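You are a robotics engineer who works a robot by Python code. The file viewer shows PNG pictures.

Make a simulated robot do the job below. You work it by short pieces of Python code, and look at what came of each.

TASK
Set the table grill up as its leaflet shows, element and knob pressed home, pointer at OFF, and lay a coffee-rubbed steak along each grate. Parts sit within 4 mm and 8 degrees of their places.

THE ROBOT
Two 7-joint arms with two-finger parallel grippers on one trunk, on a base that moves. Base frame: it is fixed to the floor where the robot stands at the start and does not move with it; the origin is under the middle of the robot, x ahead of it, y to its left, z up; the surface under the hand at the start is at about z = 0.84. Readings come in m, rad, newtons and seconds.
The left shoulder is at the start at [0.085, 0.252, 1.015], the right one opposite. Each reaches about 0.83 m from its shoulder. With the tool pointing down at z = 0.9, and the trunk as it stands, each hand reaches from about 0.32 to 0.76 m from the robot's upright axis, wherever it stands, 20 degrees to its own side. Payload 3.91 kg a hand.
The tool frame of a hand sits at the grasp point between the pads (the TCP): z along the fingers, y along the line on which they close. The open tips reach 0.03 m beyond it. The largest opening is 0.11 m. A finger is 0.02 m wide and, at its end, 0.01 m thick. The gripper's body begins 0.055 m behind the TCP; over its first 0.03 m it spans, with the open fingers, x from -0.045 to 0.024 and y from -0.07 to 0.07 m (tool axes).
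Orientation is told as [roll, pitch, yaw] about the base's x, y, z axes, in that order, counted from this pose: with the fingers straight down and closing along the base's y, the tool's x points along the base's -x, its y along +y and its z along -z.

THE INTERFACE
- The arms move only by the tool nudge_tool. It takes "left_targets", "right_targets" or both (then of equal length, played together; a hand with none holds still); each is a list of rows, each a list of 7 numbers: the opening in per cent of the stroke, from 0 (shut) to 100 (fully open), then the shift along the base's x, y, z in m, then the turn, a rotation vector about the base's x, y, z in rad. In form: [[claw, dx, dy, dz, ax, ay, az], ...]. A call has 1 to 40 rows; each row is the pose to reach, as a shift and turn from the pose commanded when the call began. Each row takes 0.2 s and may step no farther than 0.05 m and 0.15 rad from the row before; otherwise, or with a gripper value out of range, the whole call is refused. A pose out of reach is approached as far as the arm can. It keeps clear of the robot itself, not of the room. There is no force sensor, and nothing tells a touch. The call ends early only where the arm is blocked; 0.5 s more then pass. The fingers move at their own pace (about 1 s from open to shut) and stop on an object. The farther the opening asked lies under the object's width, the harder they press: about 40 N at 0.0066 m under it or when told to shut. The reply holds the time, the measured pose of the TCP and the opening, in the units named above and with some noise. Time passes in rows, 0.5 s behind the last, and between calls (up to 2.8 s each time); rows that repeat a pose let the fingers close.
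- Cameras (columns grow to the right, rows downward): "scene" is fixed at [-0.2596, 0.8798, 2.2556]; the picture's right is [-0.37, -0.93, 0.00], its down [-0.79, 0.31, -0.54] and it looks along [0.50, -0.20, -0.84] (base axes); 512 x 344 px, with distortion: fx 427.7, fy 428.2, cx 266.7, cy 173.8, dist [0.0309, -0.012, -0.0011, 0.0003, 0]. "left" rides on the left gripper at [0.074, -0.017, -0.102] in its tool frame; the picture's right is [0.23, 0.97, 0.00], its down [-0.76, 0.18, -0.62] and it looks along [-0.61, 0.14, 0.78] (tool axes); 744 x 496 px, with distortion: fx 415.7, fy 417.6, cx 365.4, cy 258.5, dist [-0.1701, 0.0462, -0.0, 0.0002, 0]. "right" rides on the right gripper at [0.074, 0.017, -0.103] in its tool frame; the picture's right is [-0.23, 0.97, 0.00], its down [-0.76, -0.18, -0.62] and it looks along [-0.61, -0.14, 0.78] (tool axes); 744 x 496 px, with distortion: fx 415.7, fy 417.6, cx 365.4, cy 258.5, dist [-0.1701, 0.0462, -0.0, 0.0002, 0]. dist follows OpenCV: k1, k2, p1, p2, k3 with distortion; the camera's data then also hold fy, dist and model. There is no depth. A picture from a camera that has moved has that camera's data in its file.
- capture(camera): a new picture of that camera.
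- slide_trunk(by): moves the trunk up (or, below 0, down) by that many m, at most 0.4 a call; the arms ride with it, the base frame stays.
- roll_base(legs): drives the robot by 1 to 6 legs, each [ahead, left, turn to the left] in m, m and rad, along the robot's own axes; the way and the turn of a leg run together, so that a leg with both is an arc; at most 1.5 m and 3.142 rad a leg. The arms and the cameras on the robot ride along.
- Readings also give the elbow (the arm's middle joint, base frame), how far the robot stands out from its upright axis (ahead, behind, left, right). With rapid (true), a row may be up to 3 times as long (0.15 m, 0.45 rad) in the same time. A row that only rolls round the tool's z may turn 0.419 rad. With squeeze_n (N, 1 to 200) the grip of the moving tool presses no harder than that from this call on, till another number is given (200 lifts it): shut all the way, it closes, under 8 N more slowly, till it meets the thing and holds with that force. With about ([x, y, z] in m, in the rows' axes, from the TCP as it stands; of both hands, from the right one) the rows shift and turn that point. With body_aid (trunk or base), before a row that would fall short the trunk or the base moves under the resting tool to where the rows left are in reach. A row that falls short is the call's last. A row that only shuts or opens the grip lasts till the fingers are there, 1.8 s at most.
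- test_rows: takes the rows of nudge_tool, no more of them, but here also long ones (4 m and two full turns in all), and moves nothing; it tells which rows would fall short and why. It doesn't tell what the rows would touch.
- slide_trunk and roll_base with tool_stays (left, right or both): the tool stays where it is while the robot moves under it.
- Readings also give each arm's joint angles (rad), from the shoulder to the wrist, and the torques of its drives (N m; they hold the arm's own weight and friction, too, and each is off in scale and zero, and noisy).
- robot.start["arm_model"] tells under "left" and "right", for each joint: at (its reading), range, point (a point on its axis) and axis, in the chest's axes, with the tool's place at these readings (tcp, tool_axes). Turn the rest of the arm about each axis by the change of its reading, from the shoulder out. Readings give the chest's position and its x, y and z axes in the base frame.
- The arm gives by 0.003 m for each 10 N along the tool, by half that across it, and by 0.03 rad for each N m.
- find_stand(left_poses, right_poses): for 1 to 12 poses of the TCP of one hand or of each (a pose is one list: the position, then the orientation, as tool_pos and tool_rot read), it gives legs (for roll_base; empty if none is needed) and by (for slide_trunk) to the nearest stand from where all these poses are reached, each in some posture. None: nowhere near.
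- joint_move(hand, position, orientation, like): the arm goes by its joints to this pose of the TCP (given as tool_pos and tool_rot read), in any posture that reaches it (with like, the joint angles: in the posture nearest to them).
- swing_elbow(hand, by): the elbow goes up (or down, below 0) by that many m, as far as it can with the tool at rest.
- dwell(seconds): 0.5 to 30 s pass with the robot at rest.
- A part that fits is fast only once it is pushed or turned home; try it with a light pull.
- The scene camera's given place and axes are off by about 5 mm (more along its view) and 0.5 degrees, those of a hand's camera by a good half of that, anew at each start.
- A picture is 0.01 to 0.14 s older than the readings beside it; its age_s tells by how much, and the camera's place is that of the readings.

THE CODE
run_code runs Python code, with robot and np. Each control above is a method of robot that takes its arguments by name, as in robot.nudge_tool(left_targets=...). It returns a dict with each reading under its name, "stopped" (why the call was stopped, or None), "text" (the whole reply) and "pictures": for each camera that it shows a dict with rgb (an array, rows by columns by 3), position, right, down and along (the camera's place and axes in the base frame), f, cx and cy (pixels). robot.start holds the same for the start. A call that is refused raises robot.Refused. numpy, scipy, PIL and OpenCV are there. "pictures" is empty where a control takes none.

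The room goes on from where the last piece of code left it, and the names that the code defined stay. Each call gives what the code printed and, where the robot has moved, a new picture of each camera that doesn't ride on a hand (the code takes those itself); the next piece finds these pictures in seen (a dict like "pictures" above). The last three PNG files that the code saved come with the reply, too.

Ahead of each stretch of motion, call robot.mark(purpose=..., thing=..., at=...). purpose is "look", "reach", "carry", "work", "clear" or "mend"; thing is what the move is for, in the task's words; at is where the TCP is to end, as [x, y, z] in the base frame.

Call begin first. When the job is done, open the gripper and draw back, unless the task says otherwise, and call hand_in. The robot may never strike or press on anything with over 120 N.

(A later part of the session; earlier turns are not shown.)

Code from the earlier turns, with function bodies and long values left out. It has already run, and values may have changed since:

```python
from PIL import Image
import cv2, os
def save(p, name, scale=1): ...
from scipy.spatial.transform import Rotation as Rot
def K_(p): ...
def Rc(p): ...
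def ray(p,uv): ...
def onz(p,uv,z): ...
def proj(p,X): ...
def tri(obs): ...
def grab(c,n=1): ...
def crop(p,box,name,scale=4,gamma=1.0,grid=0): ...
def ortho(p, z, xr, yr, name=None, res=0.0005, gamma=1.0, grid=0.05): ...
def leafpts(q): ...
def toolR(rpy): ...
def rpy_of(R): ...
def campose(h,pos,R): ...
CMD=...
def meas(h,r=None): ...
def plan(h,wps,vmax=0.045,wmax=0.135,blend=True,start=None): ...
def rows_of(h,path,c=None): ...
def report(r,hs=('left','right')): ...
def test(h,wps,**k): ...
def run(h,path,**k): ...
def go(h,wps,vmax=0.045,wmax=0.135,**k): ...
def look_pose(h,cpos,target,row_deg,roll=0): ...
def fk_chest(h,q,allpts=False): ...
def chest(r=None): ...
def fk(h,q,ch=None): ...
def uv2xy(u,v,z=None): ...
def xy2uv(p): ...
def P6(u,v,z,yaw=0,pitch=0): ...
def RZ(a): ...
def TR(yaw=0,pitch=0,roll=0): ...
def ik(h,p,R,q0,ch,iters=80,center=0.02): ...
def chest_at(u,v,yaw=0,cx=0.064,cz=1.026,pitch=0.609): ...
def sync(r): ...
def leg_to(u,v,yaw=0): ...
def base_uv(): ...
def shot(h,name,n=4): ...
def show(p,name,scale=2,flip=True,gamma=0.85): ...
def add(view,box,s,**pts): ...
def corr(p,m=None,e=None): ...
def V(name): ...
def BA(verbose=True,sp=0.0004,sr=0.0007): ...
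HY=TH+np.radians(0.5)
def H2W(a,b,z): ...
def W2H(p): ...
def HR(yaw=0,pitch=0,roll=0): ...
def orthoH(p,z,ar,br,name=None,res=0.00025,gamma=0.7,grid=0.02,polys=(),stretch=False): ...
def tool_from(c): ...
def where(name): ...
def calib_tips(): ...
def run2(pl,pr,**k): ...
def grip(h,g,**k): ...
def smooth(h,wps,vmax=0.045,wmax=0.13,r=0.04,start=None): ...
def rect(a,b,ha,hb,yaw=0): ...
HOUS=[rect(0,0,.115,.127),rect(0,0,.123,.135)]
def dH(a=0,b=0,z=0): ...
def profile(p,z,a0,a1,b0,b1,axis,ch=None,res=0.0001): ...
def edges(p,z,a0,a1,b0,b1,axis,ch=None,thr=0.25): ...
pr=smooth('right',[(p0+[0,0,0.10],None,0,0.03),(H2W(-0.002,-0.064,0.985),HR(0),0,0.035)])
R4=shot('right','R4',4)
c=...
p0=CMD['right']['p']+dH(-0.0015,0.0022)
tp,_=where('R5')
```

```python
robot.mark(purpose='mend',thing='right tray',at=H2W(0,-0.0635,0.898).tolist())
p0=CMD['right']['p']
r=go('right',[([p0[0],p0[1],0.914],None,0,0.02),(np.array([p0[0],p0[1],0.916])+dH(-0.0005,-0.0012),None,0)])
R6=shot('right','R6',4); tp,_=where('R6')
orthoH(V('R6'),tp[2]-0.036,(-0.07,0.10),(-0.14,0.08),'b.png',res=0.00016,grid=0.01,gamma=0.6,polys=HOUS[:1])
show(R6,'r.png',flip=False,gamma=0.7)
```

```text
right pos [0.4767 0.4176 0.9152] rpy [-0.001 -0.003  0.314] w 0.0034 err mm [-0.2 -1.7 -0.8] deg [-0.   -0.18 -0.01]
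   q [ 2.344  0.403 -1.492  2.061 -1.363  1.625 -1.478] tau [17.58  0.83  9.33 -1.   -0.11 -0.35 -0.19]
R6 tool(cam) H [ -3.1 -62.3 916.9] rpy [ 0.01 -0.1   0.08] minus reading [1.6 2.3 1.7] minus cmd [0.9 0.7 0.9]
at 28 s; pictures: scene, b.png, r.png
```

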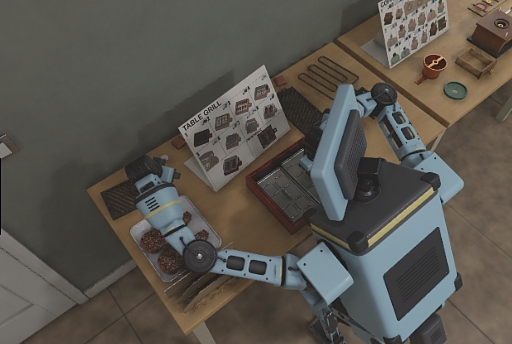

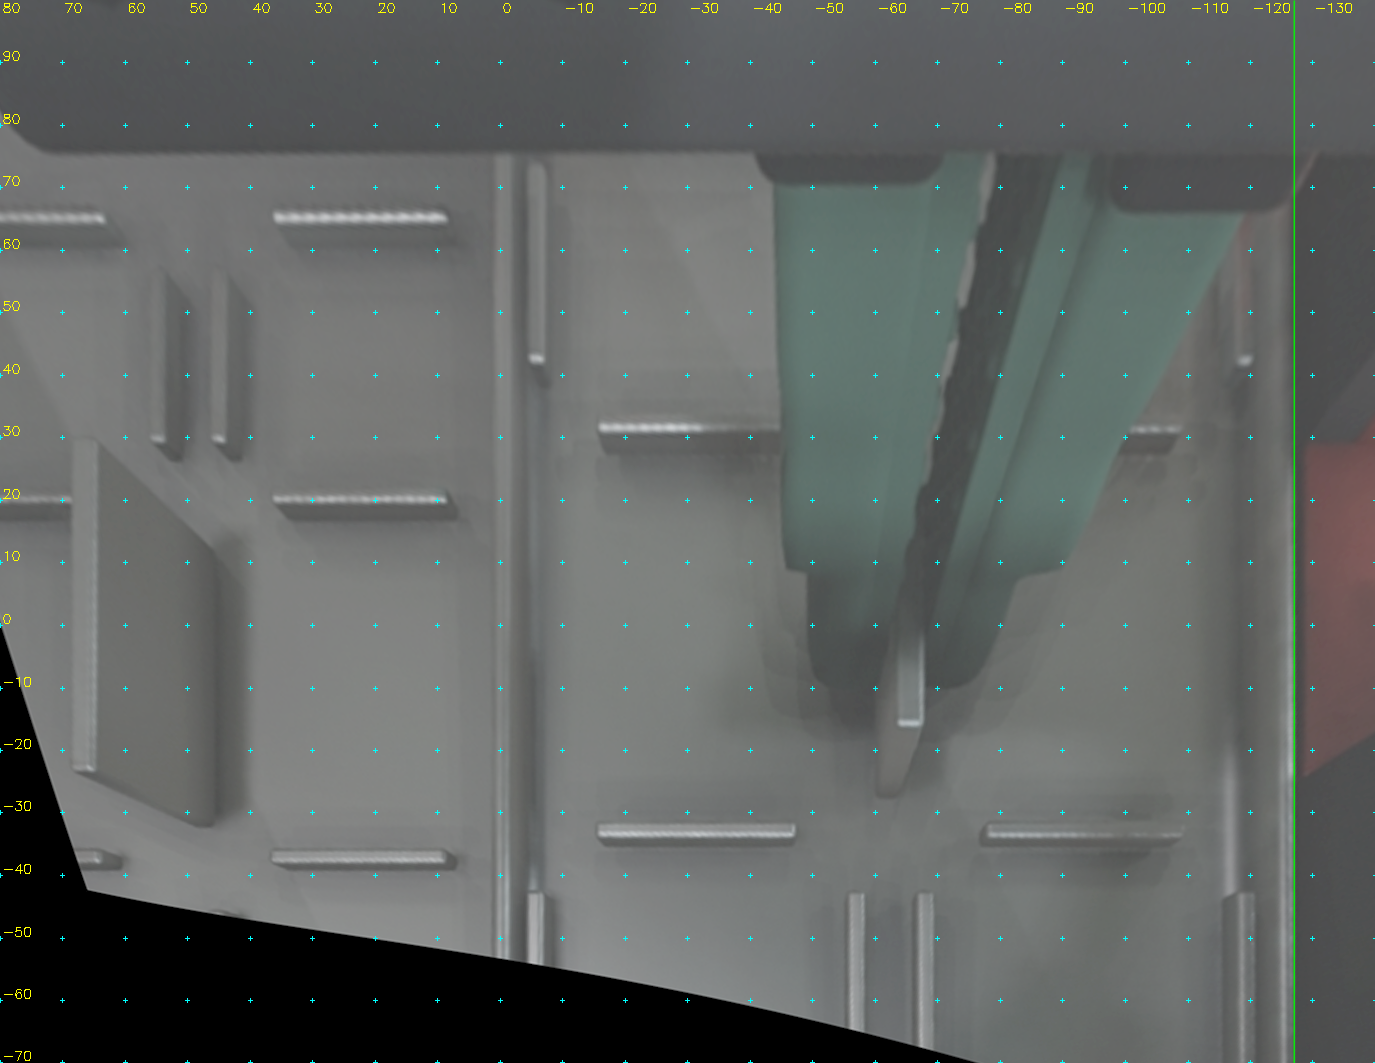

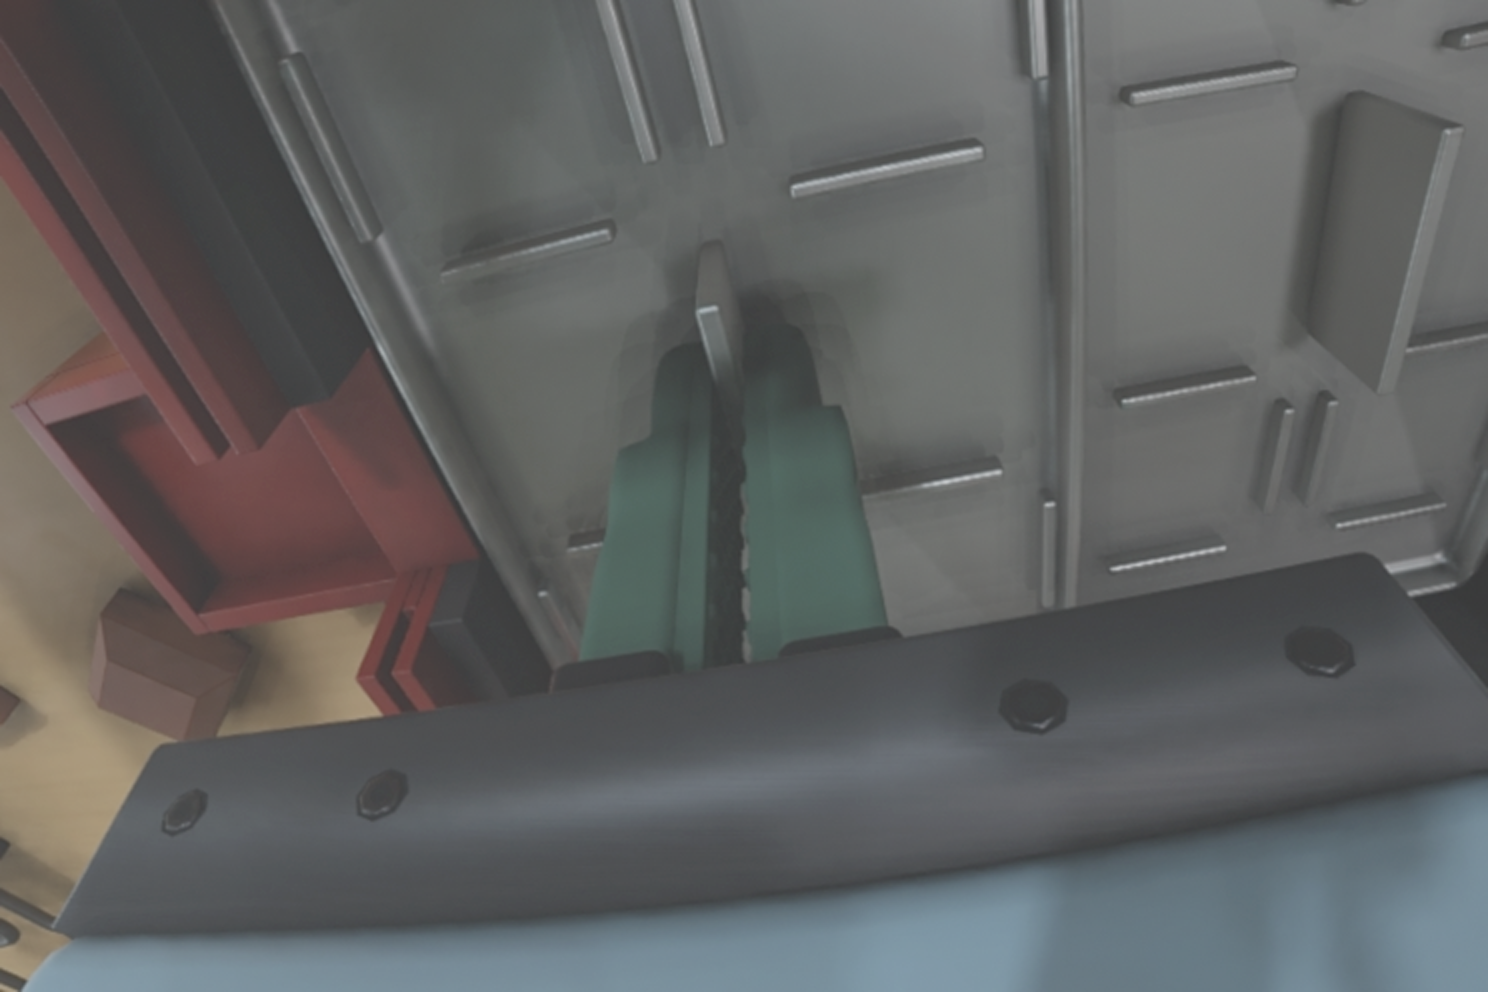

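```python
p0=CMD['right']['p']+dH(0,-0.0013)
r=go('right',[([p0[0],p0[1],0.915],None,0),([p0[0],p0[1],0.897],None,0,0.009)])
R7=shot('right','R7',4); tp,_=where('R7')
orthoH(V('R7'),tp[2]-0.036,(-0.07,0.10),(-0.14,0.08),'b.png',res=0.00016,grid=0.01,gamma=0.6,polys=HOUS[:1])
```

```text
right pos [0.4795 0.4181 0.8978] rpy [ 0.    -0.005  0.312] w 0.0034 err mm [2.2 0.1 0.8] deg [ 0.09 -0.27 -0.12]
   q [ 2.313  0.41  -1.517  2.072 -1.407  1.606 -1.48 ] tau [15.15  0.68  7.71 -0.37 -0.22 -0.51 -0.16]
R7 tool(cam) H [ -1.6 -64.7 900.8] rpy [-0.05 -0.34  0.05] minus reading [0.2 0.3 3. ] minus cmd [ 2.4 -0.4  3.8]
at 29 s; pictures: scene, b.png
```

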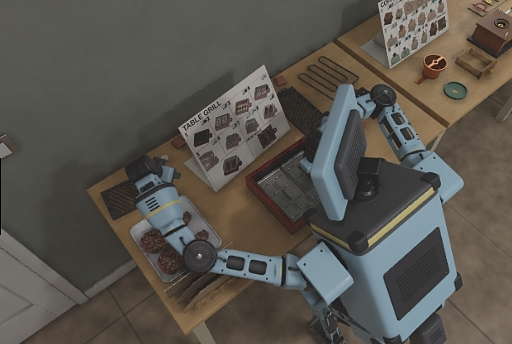

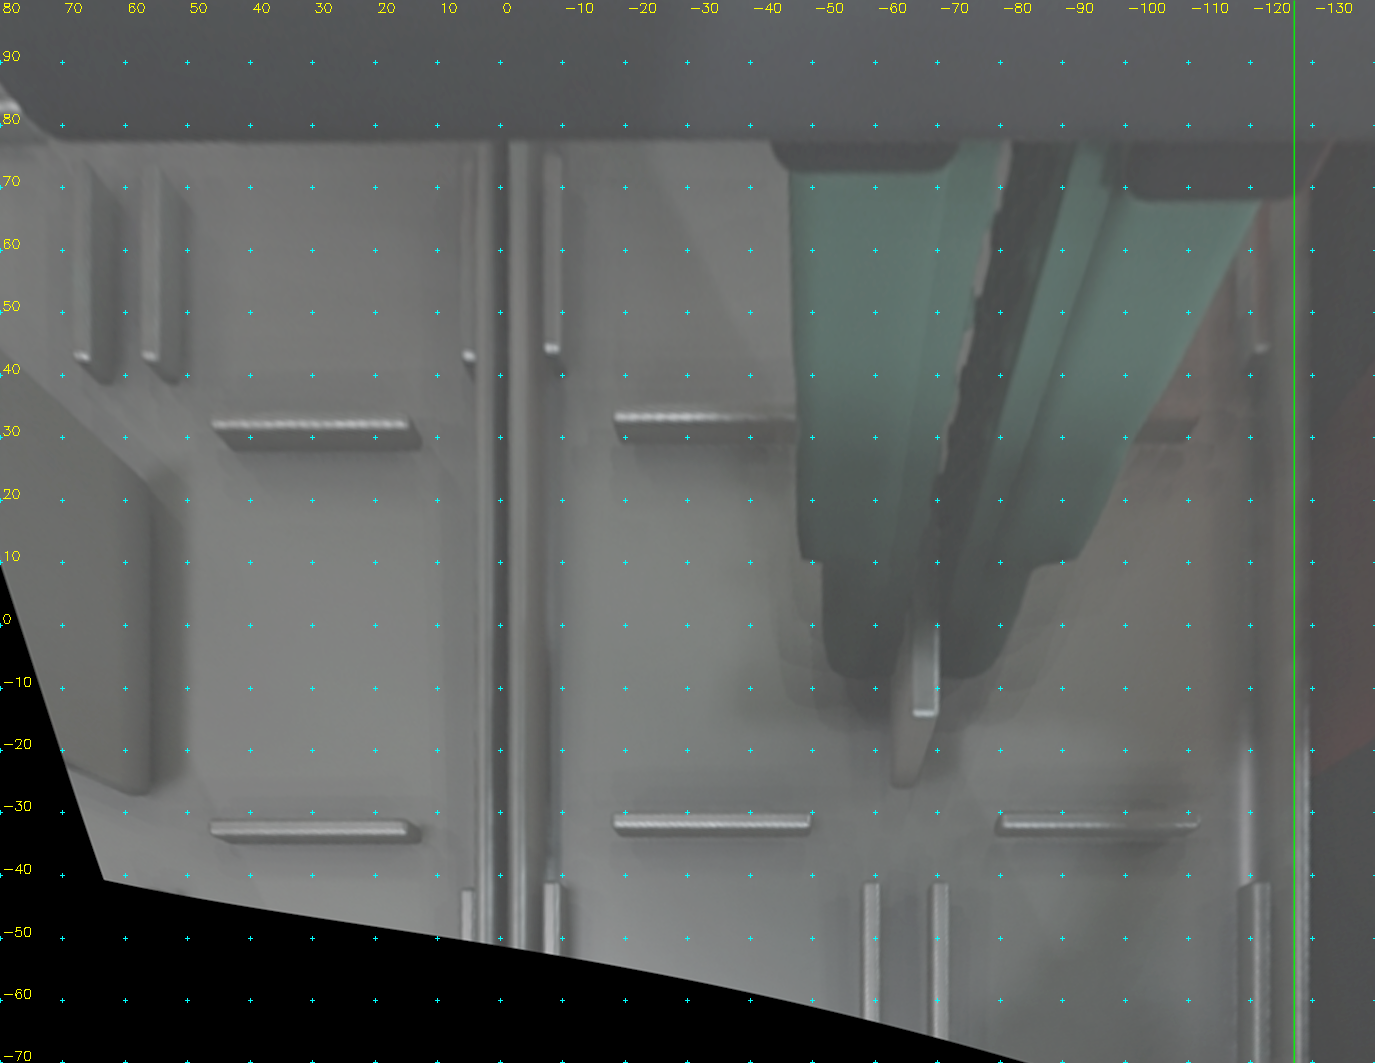

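```python
from scipy.ndimage import gaussian_filter, map_coordinates
from scipy.optimize import minimize
def prism(levels):
    """levels: [(ha,hb,z),...] bottom to top; returns edges (p,q,n1,n2)"""
    sg=[(1,1),(1,-1),(-1,-1),(-1,1)]; rings=[np.array([[s[0]*a,s[1]*b,z] for s in sg]) for a,b,z in levels]; N=[]
    for k in range(len(rings)-1):
        row=[]
        for i in range(4):
            n=np.cross(rings[k+1][i]-rings[k][i],rings[k][(i+1)%4]-rings[k][i]); n/=np.linalg.norm(n)
            m=(rings[k][i]+rings[k][(i+1)%4])/2
            if n[:2]@m[:2]<0: n=-n
            row.append(n)
        N.append(row)
    E=[]; up=np.array([0,0,1.])
    for k,rg in enumerate(rings):
        for i in range(4):
            E.append((rg[i],rg[(i+1)%4],N[k-1][i] if k>0 else -up,N[k][i] if k<len(N) else up))
            if k<len(N): E.append((rg[i],rings[k+1][i],N[k][i],N[k][i-1]))
    return E
def shift(E,d): return [(p+d,q+d,a,b) for p,q,a,b in E]
def sample(E,step=0.0012,trim=0.0005):
    P=[];T=[];N1=[];N2=[]
    for p,q,a,b in E:
        L=np.linalg.norm(q-p); n=max(1,int((L-2*trim)/step)); t=(q-p)/L
        for s in (np.arange(n)+.5)/n: P.append(p+t*(trim+s*(L-2*trim)));T.append(t);N1.append(a);N2.append(b)
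    return tuple(map(np.array,(P,T,N1,N2)))
BRQ=dict(h=0.02265,s=0.0115,t=0.0150,H=0.0200)
def brq_model(): return sample(prism([(BRQ['h'],BRQ['h'],0),(BRQ['h'],BRQ['h'],BRQ['s']),(BRQ['t'],BRQ['t'],BRQ['H'])]))
def tray_model(off=(0,0,0)):
    E=[]
    for sa in (1,-1):
        for sb in (1,-1):
            for a in (0.0324,0.0834): E+=shift(prism([(0.0012,0.0157,-0.004),(0.0012,0.0157,0)]),np.array([sa*a,sb*0.031,0])+off)
            for b in (0.0054,0.0566): E+=shift(prism([(0.0157,0.0012,-0.004),(0.0157,0.0012,0)]),np.array([sa*0.0579,sb*b,0])+off)
    return E
def grads(c,sig=0.8):
    f=np.sqrt(c['rgb'].astype(float)/255)
    return [gaussian_filter(f[...,k],sig,order=(0,1)) for k in range(3)],[gaussian_filter(f[...,k],sig,order=(1,0)) for k in range(3)]
def hand_mask(c,dil=4):
    f=c['rgb'].astype(float); m=((f[...,1]>f[...,0]*1.18+2)&(f[...,1]>f[...,2]*1.03)).astype(np.uint8)
    m=cv2.morphologyEx(m,cv2.MORPH_OPEN,np.ones((3,3),np.uint8)); m=cv2.morphologyEx(m,cv2.MORPH_CLOSE,np.ones((9,9),np.uint8))
    poly=[(0,375),(20,320),(72,272),(650,358),(700,460),(743,480),(743,495),(0,495)] if c['hand']=='left' else [(743,345),(722,310),(686,262),(78,358),(25,465),(0,480),(0,495),(743,495)]
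    cv2.fillPoly(m,[np.array(poly,np.int32)],1)
    return cv2.dilate(m,np.ones((2*dil+1,2*dil+1),np.uint8))>0
def poseW(x):
    R=RZ(HY)@Rot.from_euler('xyz',[x[4],x[5],x[3]],degrees=True).as_matrix(); return H2W(x[0]/1000,x[1]/1000,x[2]/1000),R
def fit(c,model,x0,free=(0,1,3),rng=(3,3,0,0,0,0),mask=None,sig=(1.6,0.8),cap=0.02,name=None,scale=4,prior=None,pad=30):
    """x: a,b,z (mm, housing frame), yaw, roll, pitch (deg)"""
    P,T,N1,N2=model; x0=np.array(list(x0)+[0]*(6-len(x0)),float); free=list(free)
    t,R=poseW(x0); W=P@R.T+t; d=c['position']-W; d/=np.linalg.norm(d,axis=1,keepdims=True)
    vis=(np.sum((N1@R.T)*d,1)>0.03)|(np.sum((N2@R.T)*d,1)>0.03); cc=(W-c['position'])@Rc(c).T
    vis&=(cc[:,2]>0)&((cc[:,0]**2+cc[:,1]**2)<cc[:,2]**2*1.8)
    uv=proj(c,W); Hh,Ww=c['rgb'].shape[:2]; vis&=(uv[:,0]>5)&(uv[:,0]<Ww-6)&(uv[:,1]>5)&(uv[:,1]<Hh-6)
    m=hand_mask(c) if c['hand']!='scene' else np.zeros((Hh,Ww),bool)
    if mask is not None: m=m|mask
    ij=np.clip(np.round(uv),0,[Ww-1,Hh-1]).astype(int); vis&=~m[ij[:,1],ij[:,0]]
    P=P[vis]; tn=proj(c,W[vis]+T[vis]@R.T*1e-4)-uv[vis]; tn/=np.linalg.norm(tn,axis=1,keepdims=True); nn=np.c_[-tn[:,1],tn[:,0]]
    def score(x,G):
        t,R=poseW(x); u=proj(c,P@R.T+t); co=[u[:,1],u[:,0]]
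        g=np.sqrt(sum((map_coordinates(G[0][k],co,order=1)*nn[:,0]+map_coordinates(G[1][k],co,order=1)*nn[:,1])**2 for k in range(3)))
        s=np.mean(np.tanh(g/cap))
        if prior is not None: s-=0.005*np.sum(((x-x0)/prior)**2)
        return s
    G1=grads(c,sig[0]); G2=grads(c,sig[1])
    import itertools
    axes=[np.linspace(-r,r,int(2*np.ceil(r/(0.75 if i<2 else 1.5))+1)) if r>0 else [0] for i,r in enumerate(rng)]
    cand=sorted([(-score(x0+np.array(dx),G1),dx) for dx in itertools.product(*axes)])[:3]; best=None
    for _,dx in cand:
        xs=x0+np.array(dx)
        def f(y):
            x=xs.copy(); x[free]=y; return -score(x,G2)
        s=minimize(f,xs[free],method='Nelder-Mead',options=dict(initial_simplex=np.vstack([xs[free],xs[free]+0.6*np.eye(len(free))]),xatol=0.02,fatol=1e-5,maxiter=500))
        if best is None or s.fun<best[0]: x=xs.copy(); x[free]=s.x; best=(s.fun,x)
    x=best[1]; t,R=poseW(x); u=proj(c,P@R.T+t); fit.uv=u; fit.score=-best[0]
    if name: overlay(c,[u],name,scale,pad)
    return x
def overlay(c,us,name,scale=4,pad=30,gamma=0.65):
    u=np.vstack(us); Hh,Ww=c['rgb'].shape[:2]
    x0,y0=np.clip(u.min(0)-pad,0,None).astype(int); x1,y1=np.minimum(u.max(0)+pad,[Ww,Hh]).astype(int)
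    scale=min(scale,1500/(x1-x0))
    im=cv2.resize(((c['rgb'][y0:y1,x0:x1]/255.)**gamma*255).astype(np.uint8),None,fx=scale,fy=scale,interpolation=cv2.INTER_CUBIC)
    for k,uu in enumerate(us):
        for p in uu: cv2.circle(im,tuple(np.round(((p-[x0,y0]+.5)*scale-.5)*16).astype(int)),18,[(0,255,0),(255,255,0),(0,255,255),(255,0,255)][k%4],-1,cv2.LINE_AA,4)
    if name: Image.fromarray(im).save(name)
    return im
BM=brq_model()
print(W2H(onz(V('R1'),[(85+138/6,785/6),(85+357/6,902/6)],0.840)[0]),W2H(onz(V('R1'),[(85+357/6,902/6)],0.840)))
us=[]
for x0 in ((71.7,-396,840,16.5),(74.6,-493,840,0.7)):
    x=fit(V('R2'),BM,x0,free=(0,1,2,3)); print(x,fit.score); us.append(fit.uv)
overlay(V('R2'),us,'a.png',6)
TM=sample(tray_model())
x=fit(V('R7'),TM,(0,-64.5,864.5,0),free=(0,1,2,3),rng=(2,2,2,0,0,0)); print(x,fit.score); us=[fit.uv]
x=fit(V('R7'),TM,(0,61.5,864.5,0),free=(0,1,2,3),rng=(2,2,2,0,0,0)); print(x,fit.score); us.append(fit.uv)
overlay(V('R7'),us,'b.png',3)
```

```text
[ 0.0445 -0.2805  0.84  ] [ 0.0786 -0.2499  0.84  ]
[  69.7352 -394.4002  845.8046   16.8828    0.        0.    ] 0.8204055018960028
[  72.8935 -489.8673  844.4831    1.0814    0.        0.    ] 0.823611050020993
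[  0.8743 -64.6579 865.0377   0.0361   0.       0.    ] 0.8189183685406429
[ -0.0975  61.7477 864.3285   0.0304   0.       0.    ] 0.8214028739661954
at 29 s; pictures: a.png, b.png
```

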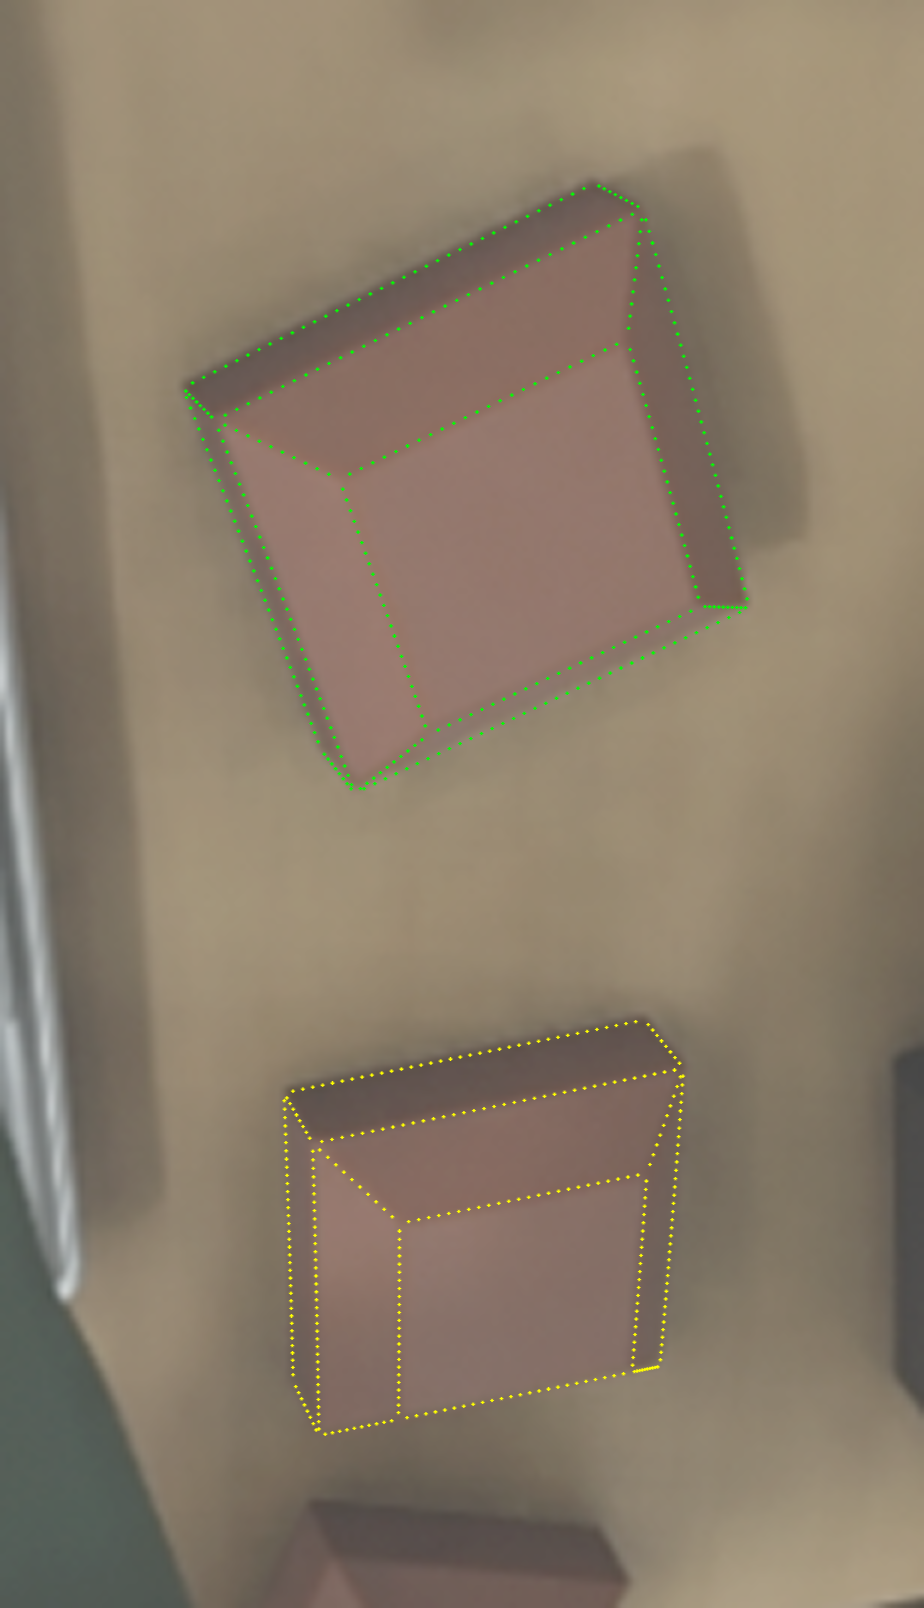

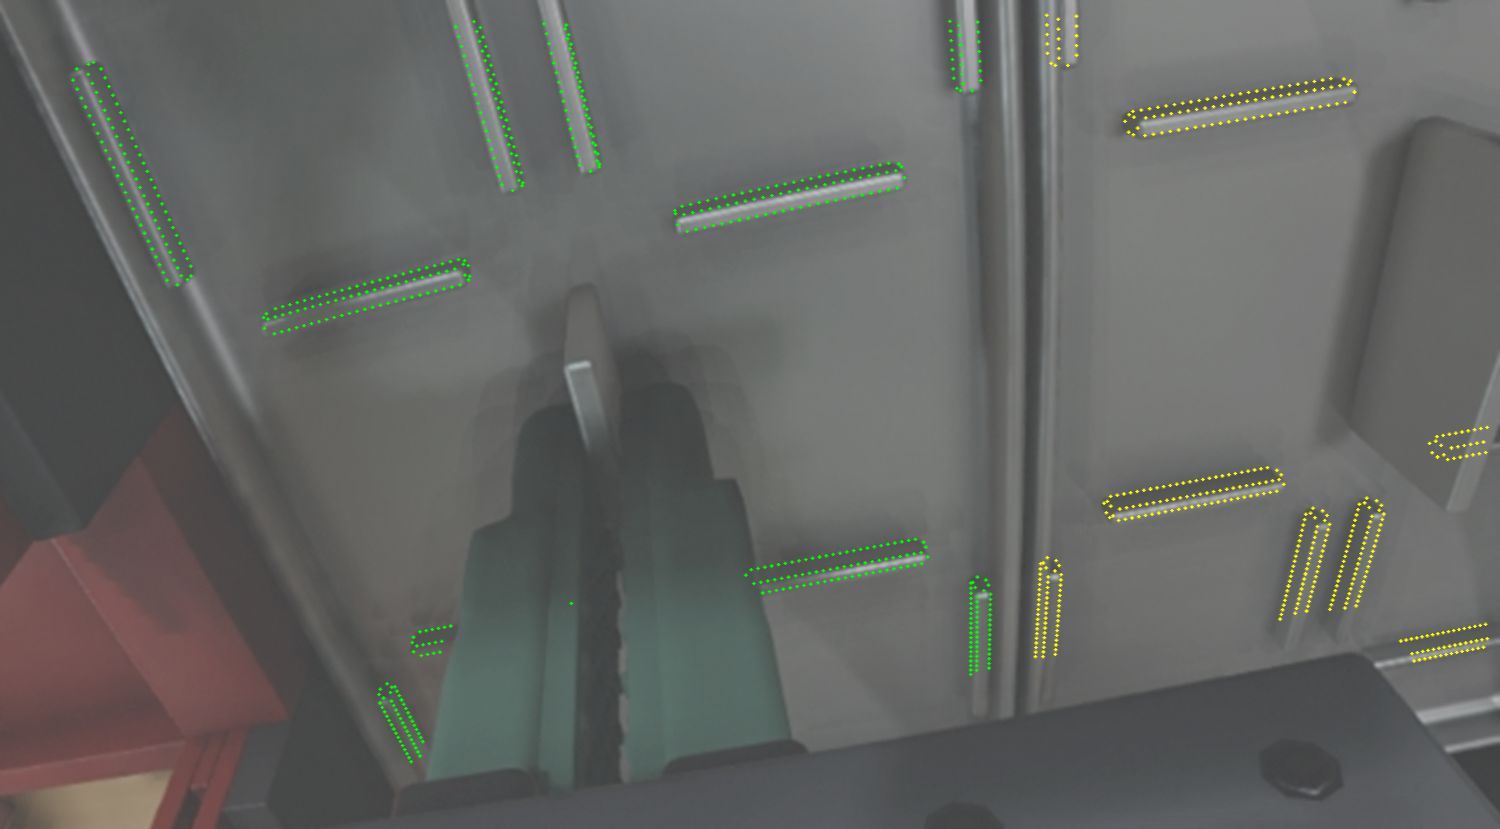

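```python
BRQ.update(h=0.023,s=0.0117,t=0.0153,H=0.0203); BM=brq_model()
B={}
for k,v,x0 in (('B1','R1',(76.9,-282.3,840,41.9)),('B1b','R4',(76.9,-282.3,840,41.9)),('B2','R2',(71.7,-396,840,16.5)),('B3','R2',(74.6,-493,840,0.7)),('B4','R0',(68.7,-569,840,-19.7))):
    B[k]=fit(V(v),BM,x0); print(k,B[k],round(fit.score,2))
robot.mark(purpose='clear',thing='right tray',at=(CMD['right']['p']+[0,0,0.08]).tolist())
r=grip('right',25)
x=B['B1']; g=H2W(x[0]/1000-0.001,x[1]/1000,0.873); Rg=HR(-90+x[3])
robot.mark(purpose='reach',thing='briquette',at=g.tolist())
p0=CMD['right']['p']
pr=smooth('right',[([p0[0],p0[1],0.98],None,25,0.035),([g[0],g[1],0.965],Rg,56),([g[0],g[1],0.885],None,56,0.03),(g,None,56,0.012)],r=0.03)
r=run('right',pr)
c=shot('right','Rb1',4); tp,_=where('Rb1')
x=fit(V('Rb1'),BM,B['B1'][:4],free=(0,1,2,3),rng=(3,3,2,0,0,0),name='a.png',pad=70); print(x,fit.score,'rel tool',x[:3]-W2H(tp)*1000)
```

```text
B1 [  76.6189 -282.7518  840.       42.564     0.        0.    ] 0.86
B1b [  75.6248 -280.7932  840.       42.1229    0.        0.    ] 0.78
B2 [  71.8614 -396.6096  840.       16.8409    0.        0.    ] 0.81
B3 [  74.596  -493.312   840.        0.9893    0.        0.    ] 0.82
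B4 [  68.627  -569.4421  840.      -18.7372    0.        0.    ] 0.79
right pos [0.479  0.4181 0.8978] rpy [ 0.    -0.005  0.312] w 0.0272 err mm [1.7 0.1 0.8] deg [ 0.09 -0.27 -0.12]
   q [ 2.311  0.41  -1.517  2.073 -1.41   1.604 -1.48 ] tau [15.85  1.05  8.29 -0.49 -0.08 -0.32 -0.17]
right pos [0.622  0.2346 0.8739] rpy [-0.002 -0.002 -0.51 ] w 0.0614 err mm [ 1.5 -0.3  0.9] deg [-0.16 -0.04  0.22]
   q [ 2.297  0.979 -1.592  1.998 -1.477  1.62  -1.306] tau [14.95 -0.21  8.16  0.1  -0.09 -0.37 -0.06]
Rb1 tool(cam) H [  79.4 -283.   873.6] rpy [ -0.19  -0.24 -47.12] minus reading [ 2.4  0.5 -0.3] minus cmd [ 3.7 -0.2  0.6]
[  76.744  -280.0997  841.0639   42.1912    0.        0.    ] 0.7451975272242595 rel tool [ -2.6093   2.8845 -32.5492]
at 33 s; pictures: scene, a.png
```

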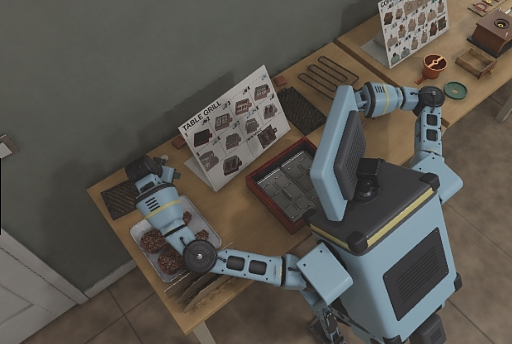

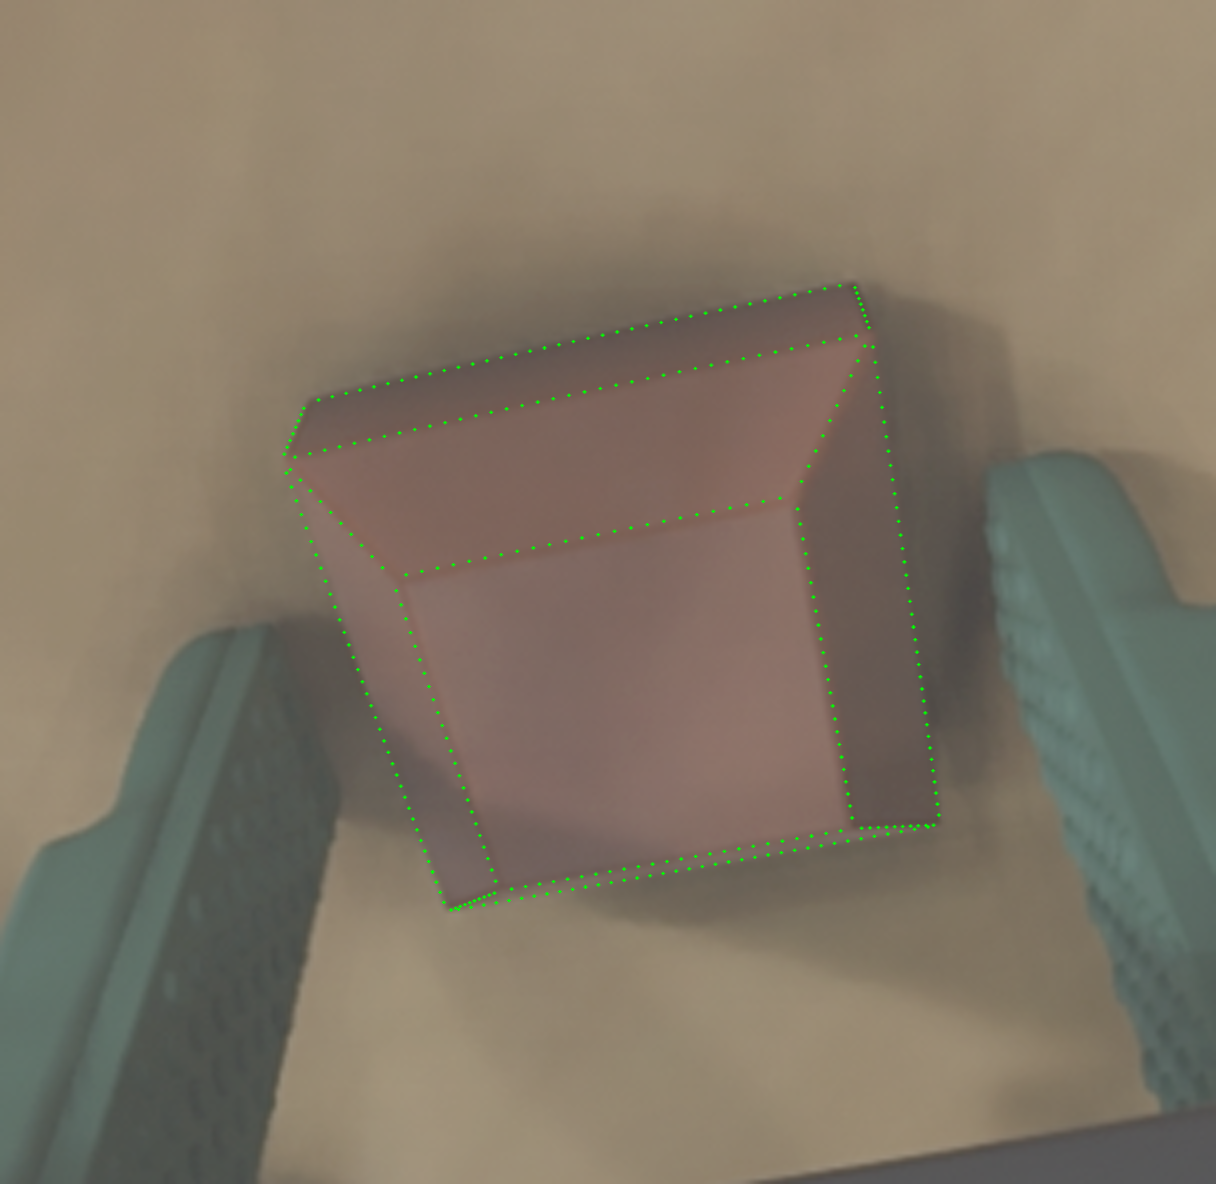

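```python
TRAY={'L':np.array([0,62.0,864.5,0]),'R':np.array([0.8,-64.4,864.5,0])}
def pocket(t,sa,sb): return TRAY[t][:2]+[sa*57.9,sb*31.0]
INH={}
def inhand(name,guess_rel):
    """guess_rel: briquette (t,R) in the tool frame"""
    c=V(name); tp,tR=tool_from(c); t=W2H(tp+tR@guess_rel[0])*1000; e=Rot.from_matrix(RZ(-HY)@tR@guess_rel[1]).as_euler('xyz',degrees=True)
    x=fit(c,BM,[t[0],t[1],t[2],e[2],e[0],e[1]],free=(0,1,2,3,4,5),rng=(2,2,0,1.5,0,0),prior=np.array([5,5,1.5,5,2,2]))
    t,R=poseW(x); return x,(tR.T@(t-tp),tR.T@R)
def rel_of(name,x):
    tp,tR=tool_from(V(name)); t,R=poseW(np.r_[x,0,0][:6]); return tR.T@(t-tp),tR.T@R
def hullmask(c,xs,dil=5):
    m=np.zeros(c['rgb'].shape[:2],np.uint8)
    for x in xs:
        t,R=poseW(np.r_[x,0,0][:6]); W=BM[0]@R.T+t; cc=(W-c['position'])@Rc(c).T
        if (cc[:,2]<=0).any() or ((cc[:,0]**2+cc[:,1]**2)>cc[:,2]**2*2.2).all(): continue
        cv2.fillConvexPoly(m,cv2.convexHull(np.round(proj(c,W)).astype(np.int32)),1)
    return cv2.dilate(m,np.ones((2*dil+1,2*dil+1),np.uint8))>0
PLACED=[]
def both_trays(t):
    o='L' if t=='R' else 'R'; d=(TRAY[o][:3]-TRAY[t][:3])/1000
    return sample(tray_model()+tray_model(d))
def measure(h,name,t,sa,sb,png='a.png'):
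    shot(h,name,4); c=V(name); xb,INH[h]=inhand(name,INH[h]); ub=fit.uv; sb_=fit.score
    xt=fit(c,both_trays(t),TRAY[t],free=(0,1,2,3),rng=(3,3,3,0,0,0),mask=hullmask(c,[xb]+PLACED)); ut=fit.uv
    pk=xt[:2]+RZ(np.radians(xt[3]))[:2,:2]@[sa*57.9,sb*31.0]; dy=(xt[3]-xb[3]+45)%90-45
    d=np.r_[pk-xb[:2],xt[2]-4-xb[2],dy]
    print('briq',np.round(xb,1),'s%.2f'%sb_,'tray',np.round(xt[:4],1),'s%.2f'%fit.score,'\n to go (a,b,z,yaw)',np.round(d,1),'inhand',np.round(INH[h][0]*1000,1))
    overlay(c,[ub,ut],png,3,20); return d
def tool_for(h,a,b,z,yaw):
    """tool pose that puts the held briquette at a,b,z (mm) with the tool's yaw near `yaw`"""
    R=HR(yaw); return H2W(a/1000,b/1000,z/1000)-R@INH[h][0],R
INH['right']=rel_of('Rb1',x); INH['right'][0][1]=0; INH['right']=(INH['right'][0],HR(-90).T@RZ(HY))
pk=pocket('R',1,-1); hp,hR=tool_for('right',pk[0]-1.5,pk[1],871.5,-90)
robot.mark(purpose='carry',thing='briquette',at=(hp-[0,0,0.011]).tolist())
r=grip('right',0); p0=CMD['right']['p']
r=run('right',smooth('right',[([p0[0],p0[1],0.975],None,0,0.035),([hp[0],hp[1],0.975],hR,0,0.04),(hp+[0,0,0.01],None,0,0.03),(hp,None,0,0.01)],r=0.03))
d=measure('right','Rp1','R',1,-1)
```

```text
right pos [0.624  0.2345 0.8739] rpy [-0.003 -0.004 -0.51 ] w 0.0453 err mm [ 3.5 -0.4  0.9] deg [-0.26 -0.12  0.21]
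   q [ 2.297  0.979 -1.59   1.997 -1.477  1.621 -1.306] tau [15.23 -0.72  8.33 -0.08 -0.1  -0.26 -0.14]
right pos [0.5482 0.405  0.9038] rpy [-0.005 -0.001 -1.252] w 0.0453 err mm [ 1.9  1.5 -0.2] deg [-0.14  0.25  0.27]
   q [ 2.417  0.489 -1.632  1.916 -1.346  1.55  -0.166] tau [17.3   0.99  9.12 -0.55 -0.13 -0.36 -0.11]
briq [ 60.1 -95.  871.5  -0.1   0.6  -0.6] s0.82 tray [  2.3 -64.6 863.   -0.2] s0.89 
 to go (a,b,z,yaw) [ -0.   -0.8 -12.4  -0.1] inhand [ 3.7  0.  33.6]
at 37 s; pictures: scene, a.png
```

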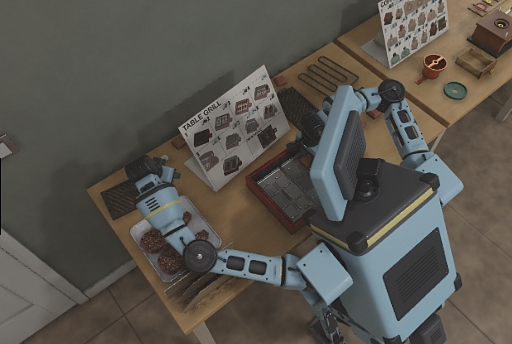

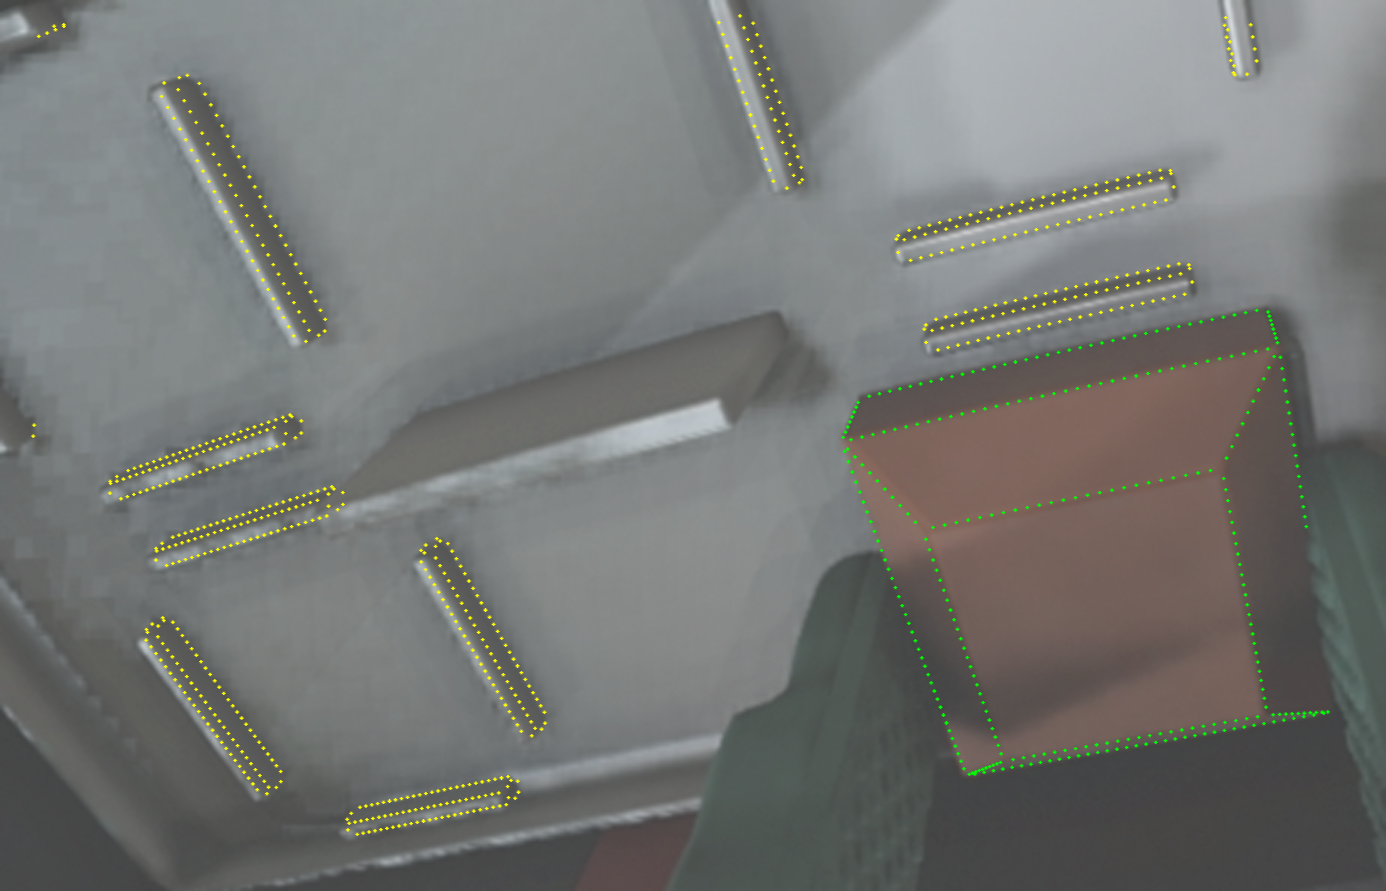

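```python
def lower(h,d,extra=0.0):
    p0=CMD[h]['p']; R=RZ(np.radians(d[3]))@CMD[h]['R'] if abs(d[3])>0.5 else CMD[h]['R']
    p1=p0+dH(d[0]/1000,d[1]/1000,-0.003); p2=p0+dH(d[0]/1000,d[1]/1000,(d[2]-extra)/1000)
    return run(h,[(p1,R,0),((p1+p2)/2,R,0),(p2,R,0)])
r=lower('right',d,0.3)
d2=measure('right','Rq1','R',1,-1)
```

```text
right pos [0.5487 0.4033 0.8933] rpy [ 0.    -0.002 -1.259] w 0.0453 err mm [2.2 0.6 2. ] deg [-0.11 -0.04 -0.14]
   q [ 2.402  0.494 -1.642  1.923 -1.37   1.538 -0.157] tau [14.87  0.37  7.16 -0.68 -0.03 -0.54 -0.27]
briq [ 60.4 -97.2 861.4  -0.5   0.6  -1.1] s0.82 tray [  1.6 -64.8 863.6  -0. ] s0.86 
 to go (a,b,z,yaw) [-0.8  1.3 -1.8  0.5] inhand [ 3.6  0.  33.8]
at 38 s; pictures: scene, a.png
```

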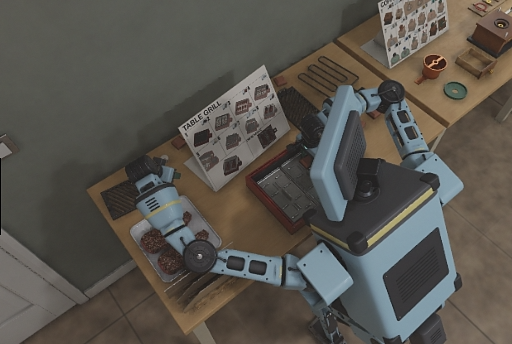

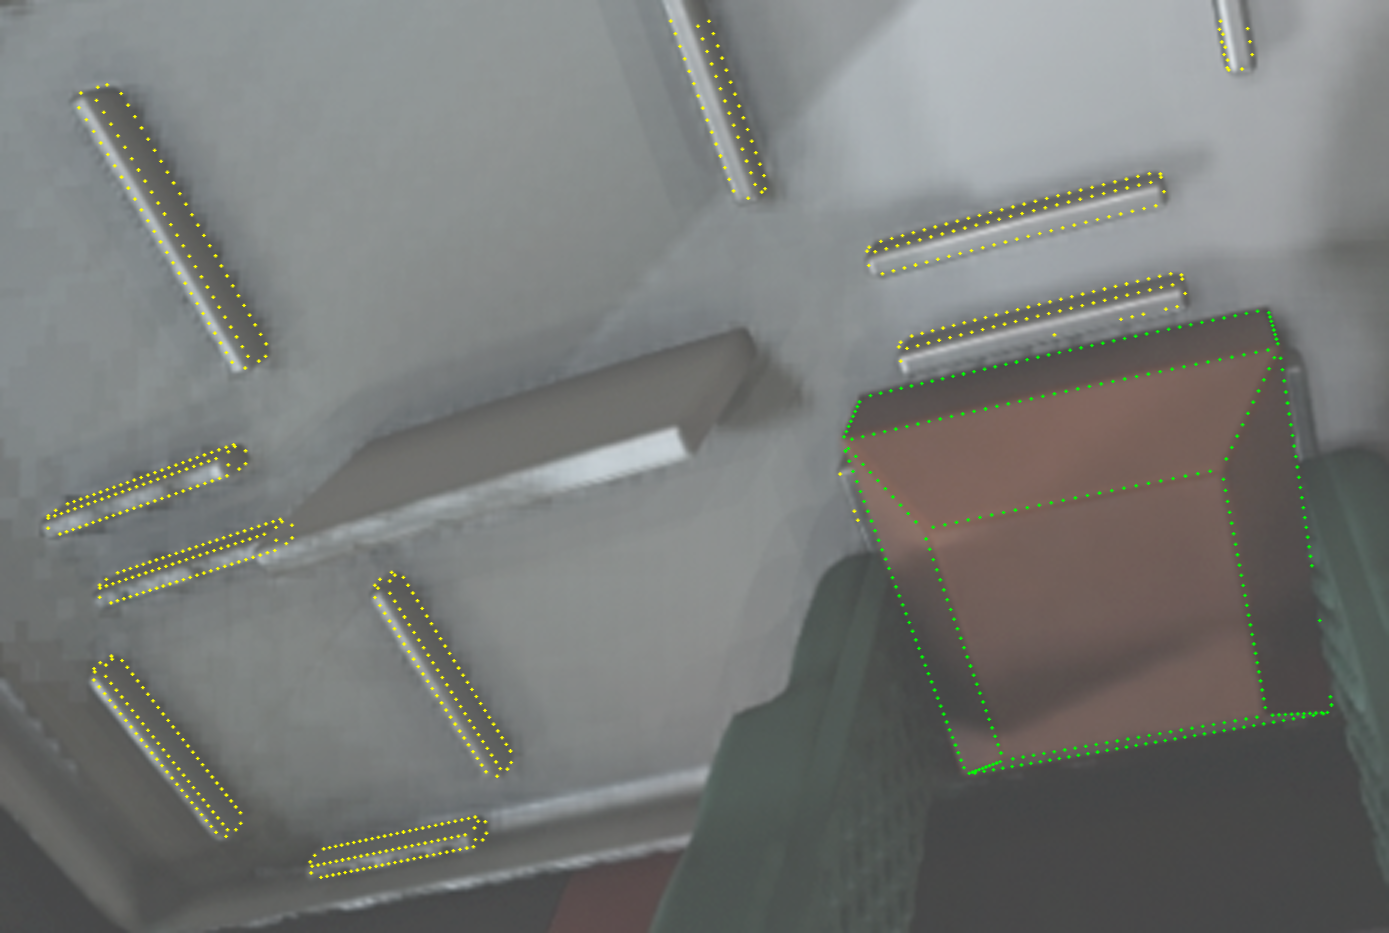

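```python
def to_briq(h,key,yaw0=-90,off=(-0.003,0.001),zc=0.975,zg=0.874,name=None):
    x=B[key]; g=H2W(x[0]/1000+off[0],x[1]/1000+off[1],zg); Rg=HR(yaw0+x[3]); p0=CMD[h]['p']
    robot.mark(purpose='reach',thing='briquette',at=g.tolist())
    r=run(h,smooth(h,[([p0[0],p0[1],zc],None,52,0.035),([g[0],g[1],zc-0.01],Rg,56),([g[0],g[1],zg+0.012],None,56,0.03),(g,None,56,0.012)],r=0.03))
    n=h[0].upper()+key; shot(h,n,4); tp,_=where(n)
    x=fit(V(n),BM,B[key][:4],free=(0,1,2,3),rng=(4,4,2,0,0,0),name=name or 'a.png',pad=70,scale=3); rel=rel_of(n,x); print(np.round(x,1),round(fit.score,2),'in tool',np.round(rel[0]*1000,1))
    INH[h]=(rel[0]*[1,0,1],HR(-90).T@RZ(HY)); return x
def release(h,g=52):
    robot.mark(purpose='clear',thing='briquette',at=(CMD[h]['p']+[0,0,0.08]).tolist())
    return run(h,[(CMD[h]['p']+[0,0,0.0015],CMD[h]['R'],g)]*3)
def to_pocket(h,t,sa,sb,name,yaw=-90,off=(-1.5,0),zc=0.975):
    pk=pocket(t,sa,sb); hp,hR=tool_for(h,pk[0]+off[0],pk[1]+off[1],871.5,yaw)
    robot.mark(purpose='carry',thing='briquette',at=(hp-[0,0,0.011]).tolist())
    r=grip(h,0); p0=CMD[h]['p']
    r=run(h,smooth(h,[([p0[0],p0[1],zc],None,0,0.035),([hp[0],hp[1],zc],hR,0,0.04),(hp+[0,0,0.01],None,0,0.03),(hp,None,0,0.01)],r=0.03))
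    return measure(h,name,t,sa,sb)
release('right'); PLACED.append(np.r_[pocket('R',1,-1),860,0])
x=to_briq('right','B2')
```

```text
right pos [0.5488 0.4035 0.8933] rpy [-0.001  0.    -1.26 ] w 0.057 err mm [2.3 0.8 0.5] deg [-0.02  0.05 -0.19]
   q [ 2.402  0.494 -1.642  1.923 -1.37   1.538 -0.155] tau [15.87  0.38  7.53 -0.64  0.08 -0.28 -0.24]
right pos [0.6505 0.1261 0.8743] rpy [-0.002 -0.002 -0.965] w 0.0619 err mm [1.6 0.6 0.3] deg [-0.16  0.03 -0.13]
   q [ 2.372  1.232 -1.658  1.943 -1.477  1.641 -1.159] tau [13.   -1.38  8.26  0.25 -0.04 -0.28 -0.21]
RB2 tool(cam) H [  71.4 -395.3  875.4] rpy [ -0.16  -0.06 -73.12] minus reading [0.8 0.2 1.1] minus cmd [2.5 0.3 1.4]
[  69.9 -396.9  841.6   17.1    0.     0. ] 0.77 in tool [-1.1 -1.8 33.7]
at 42 s; pictures: scene, a.png
```

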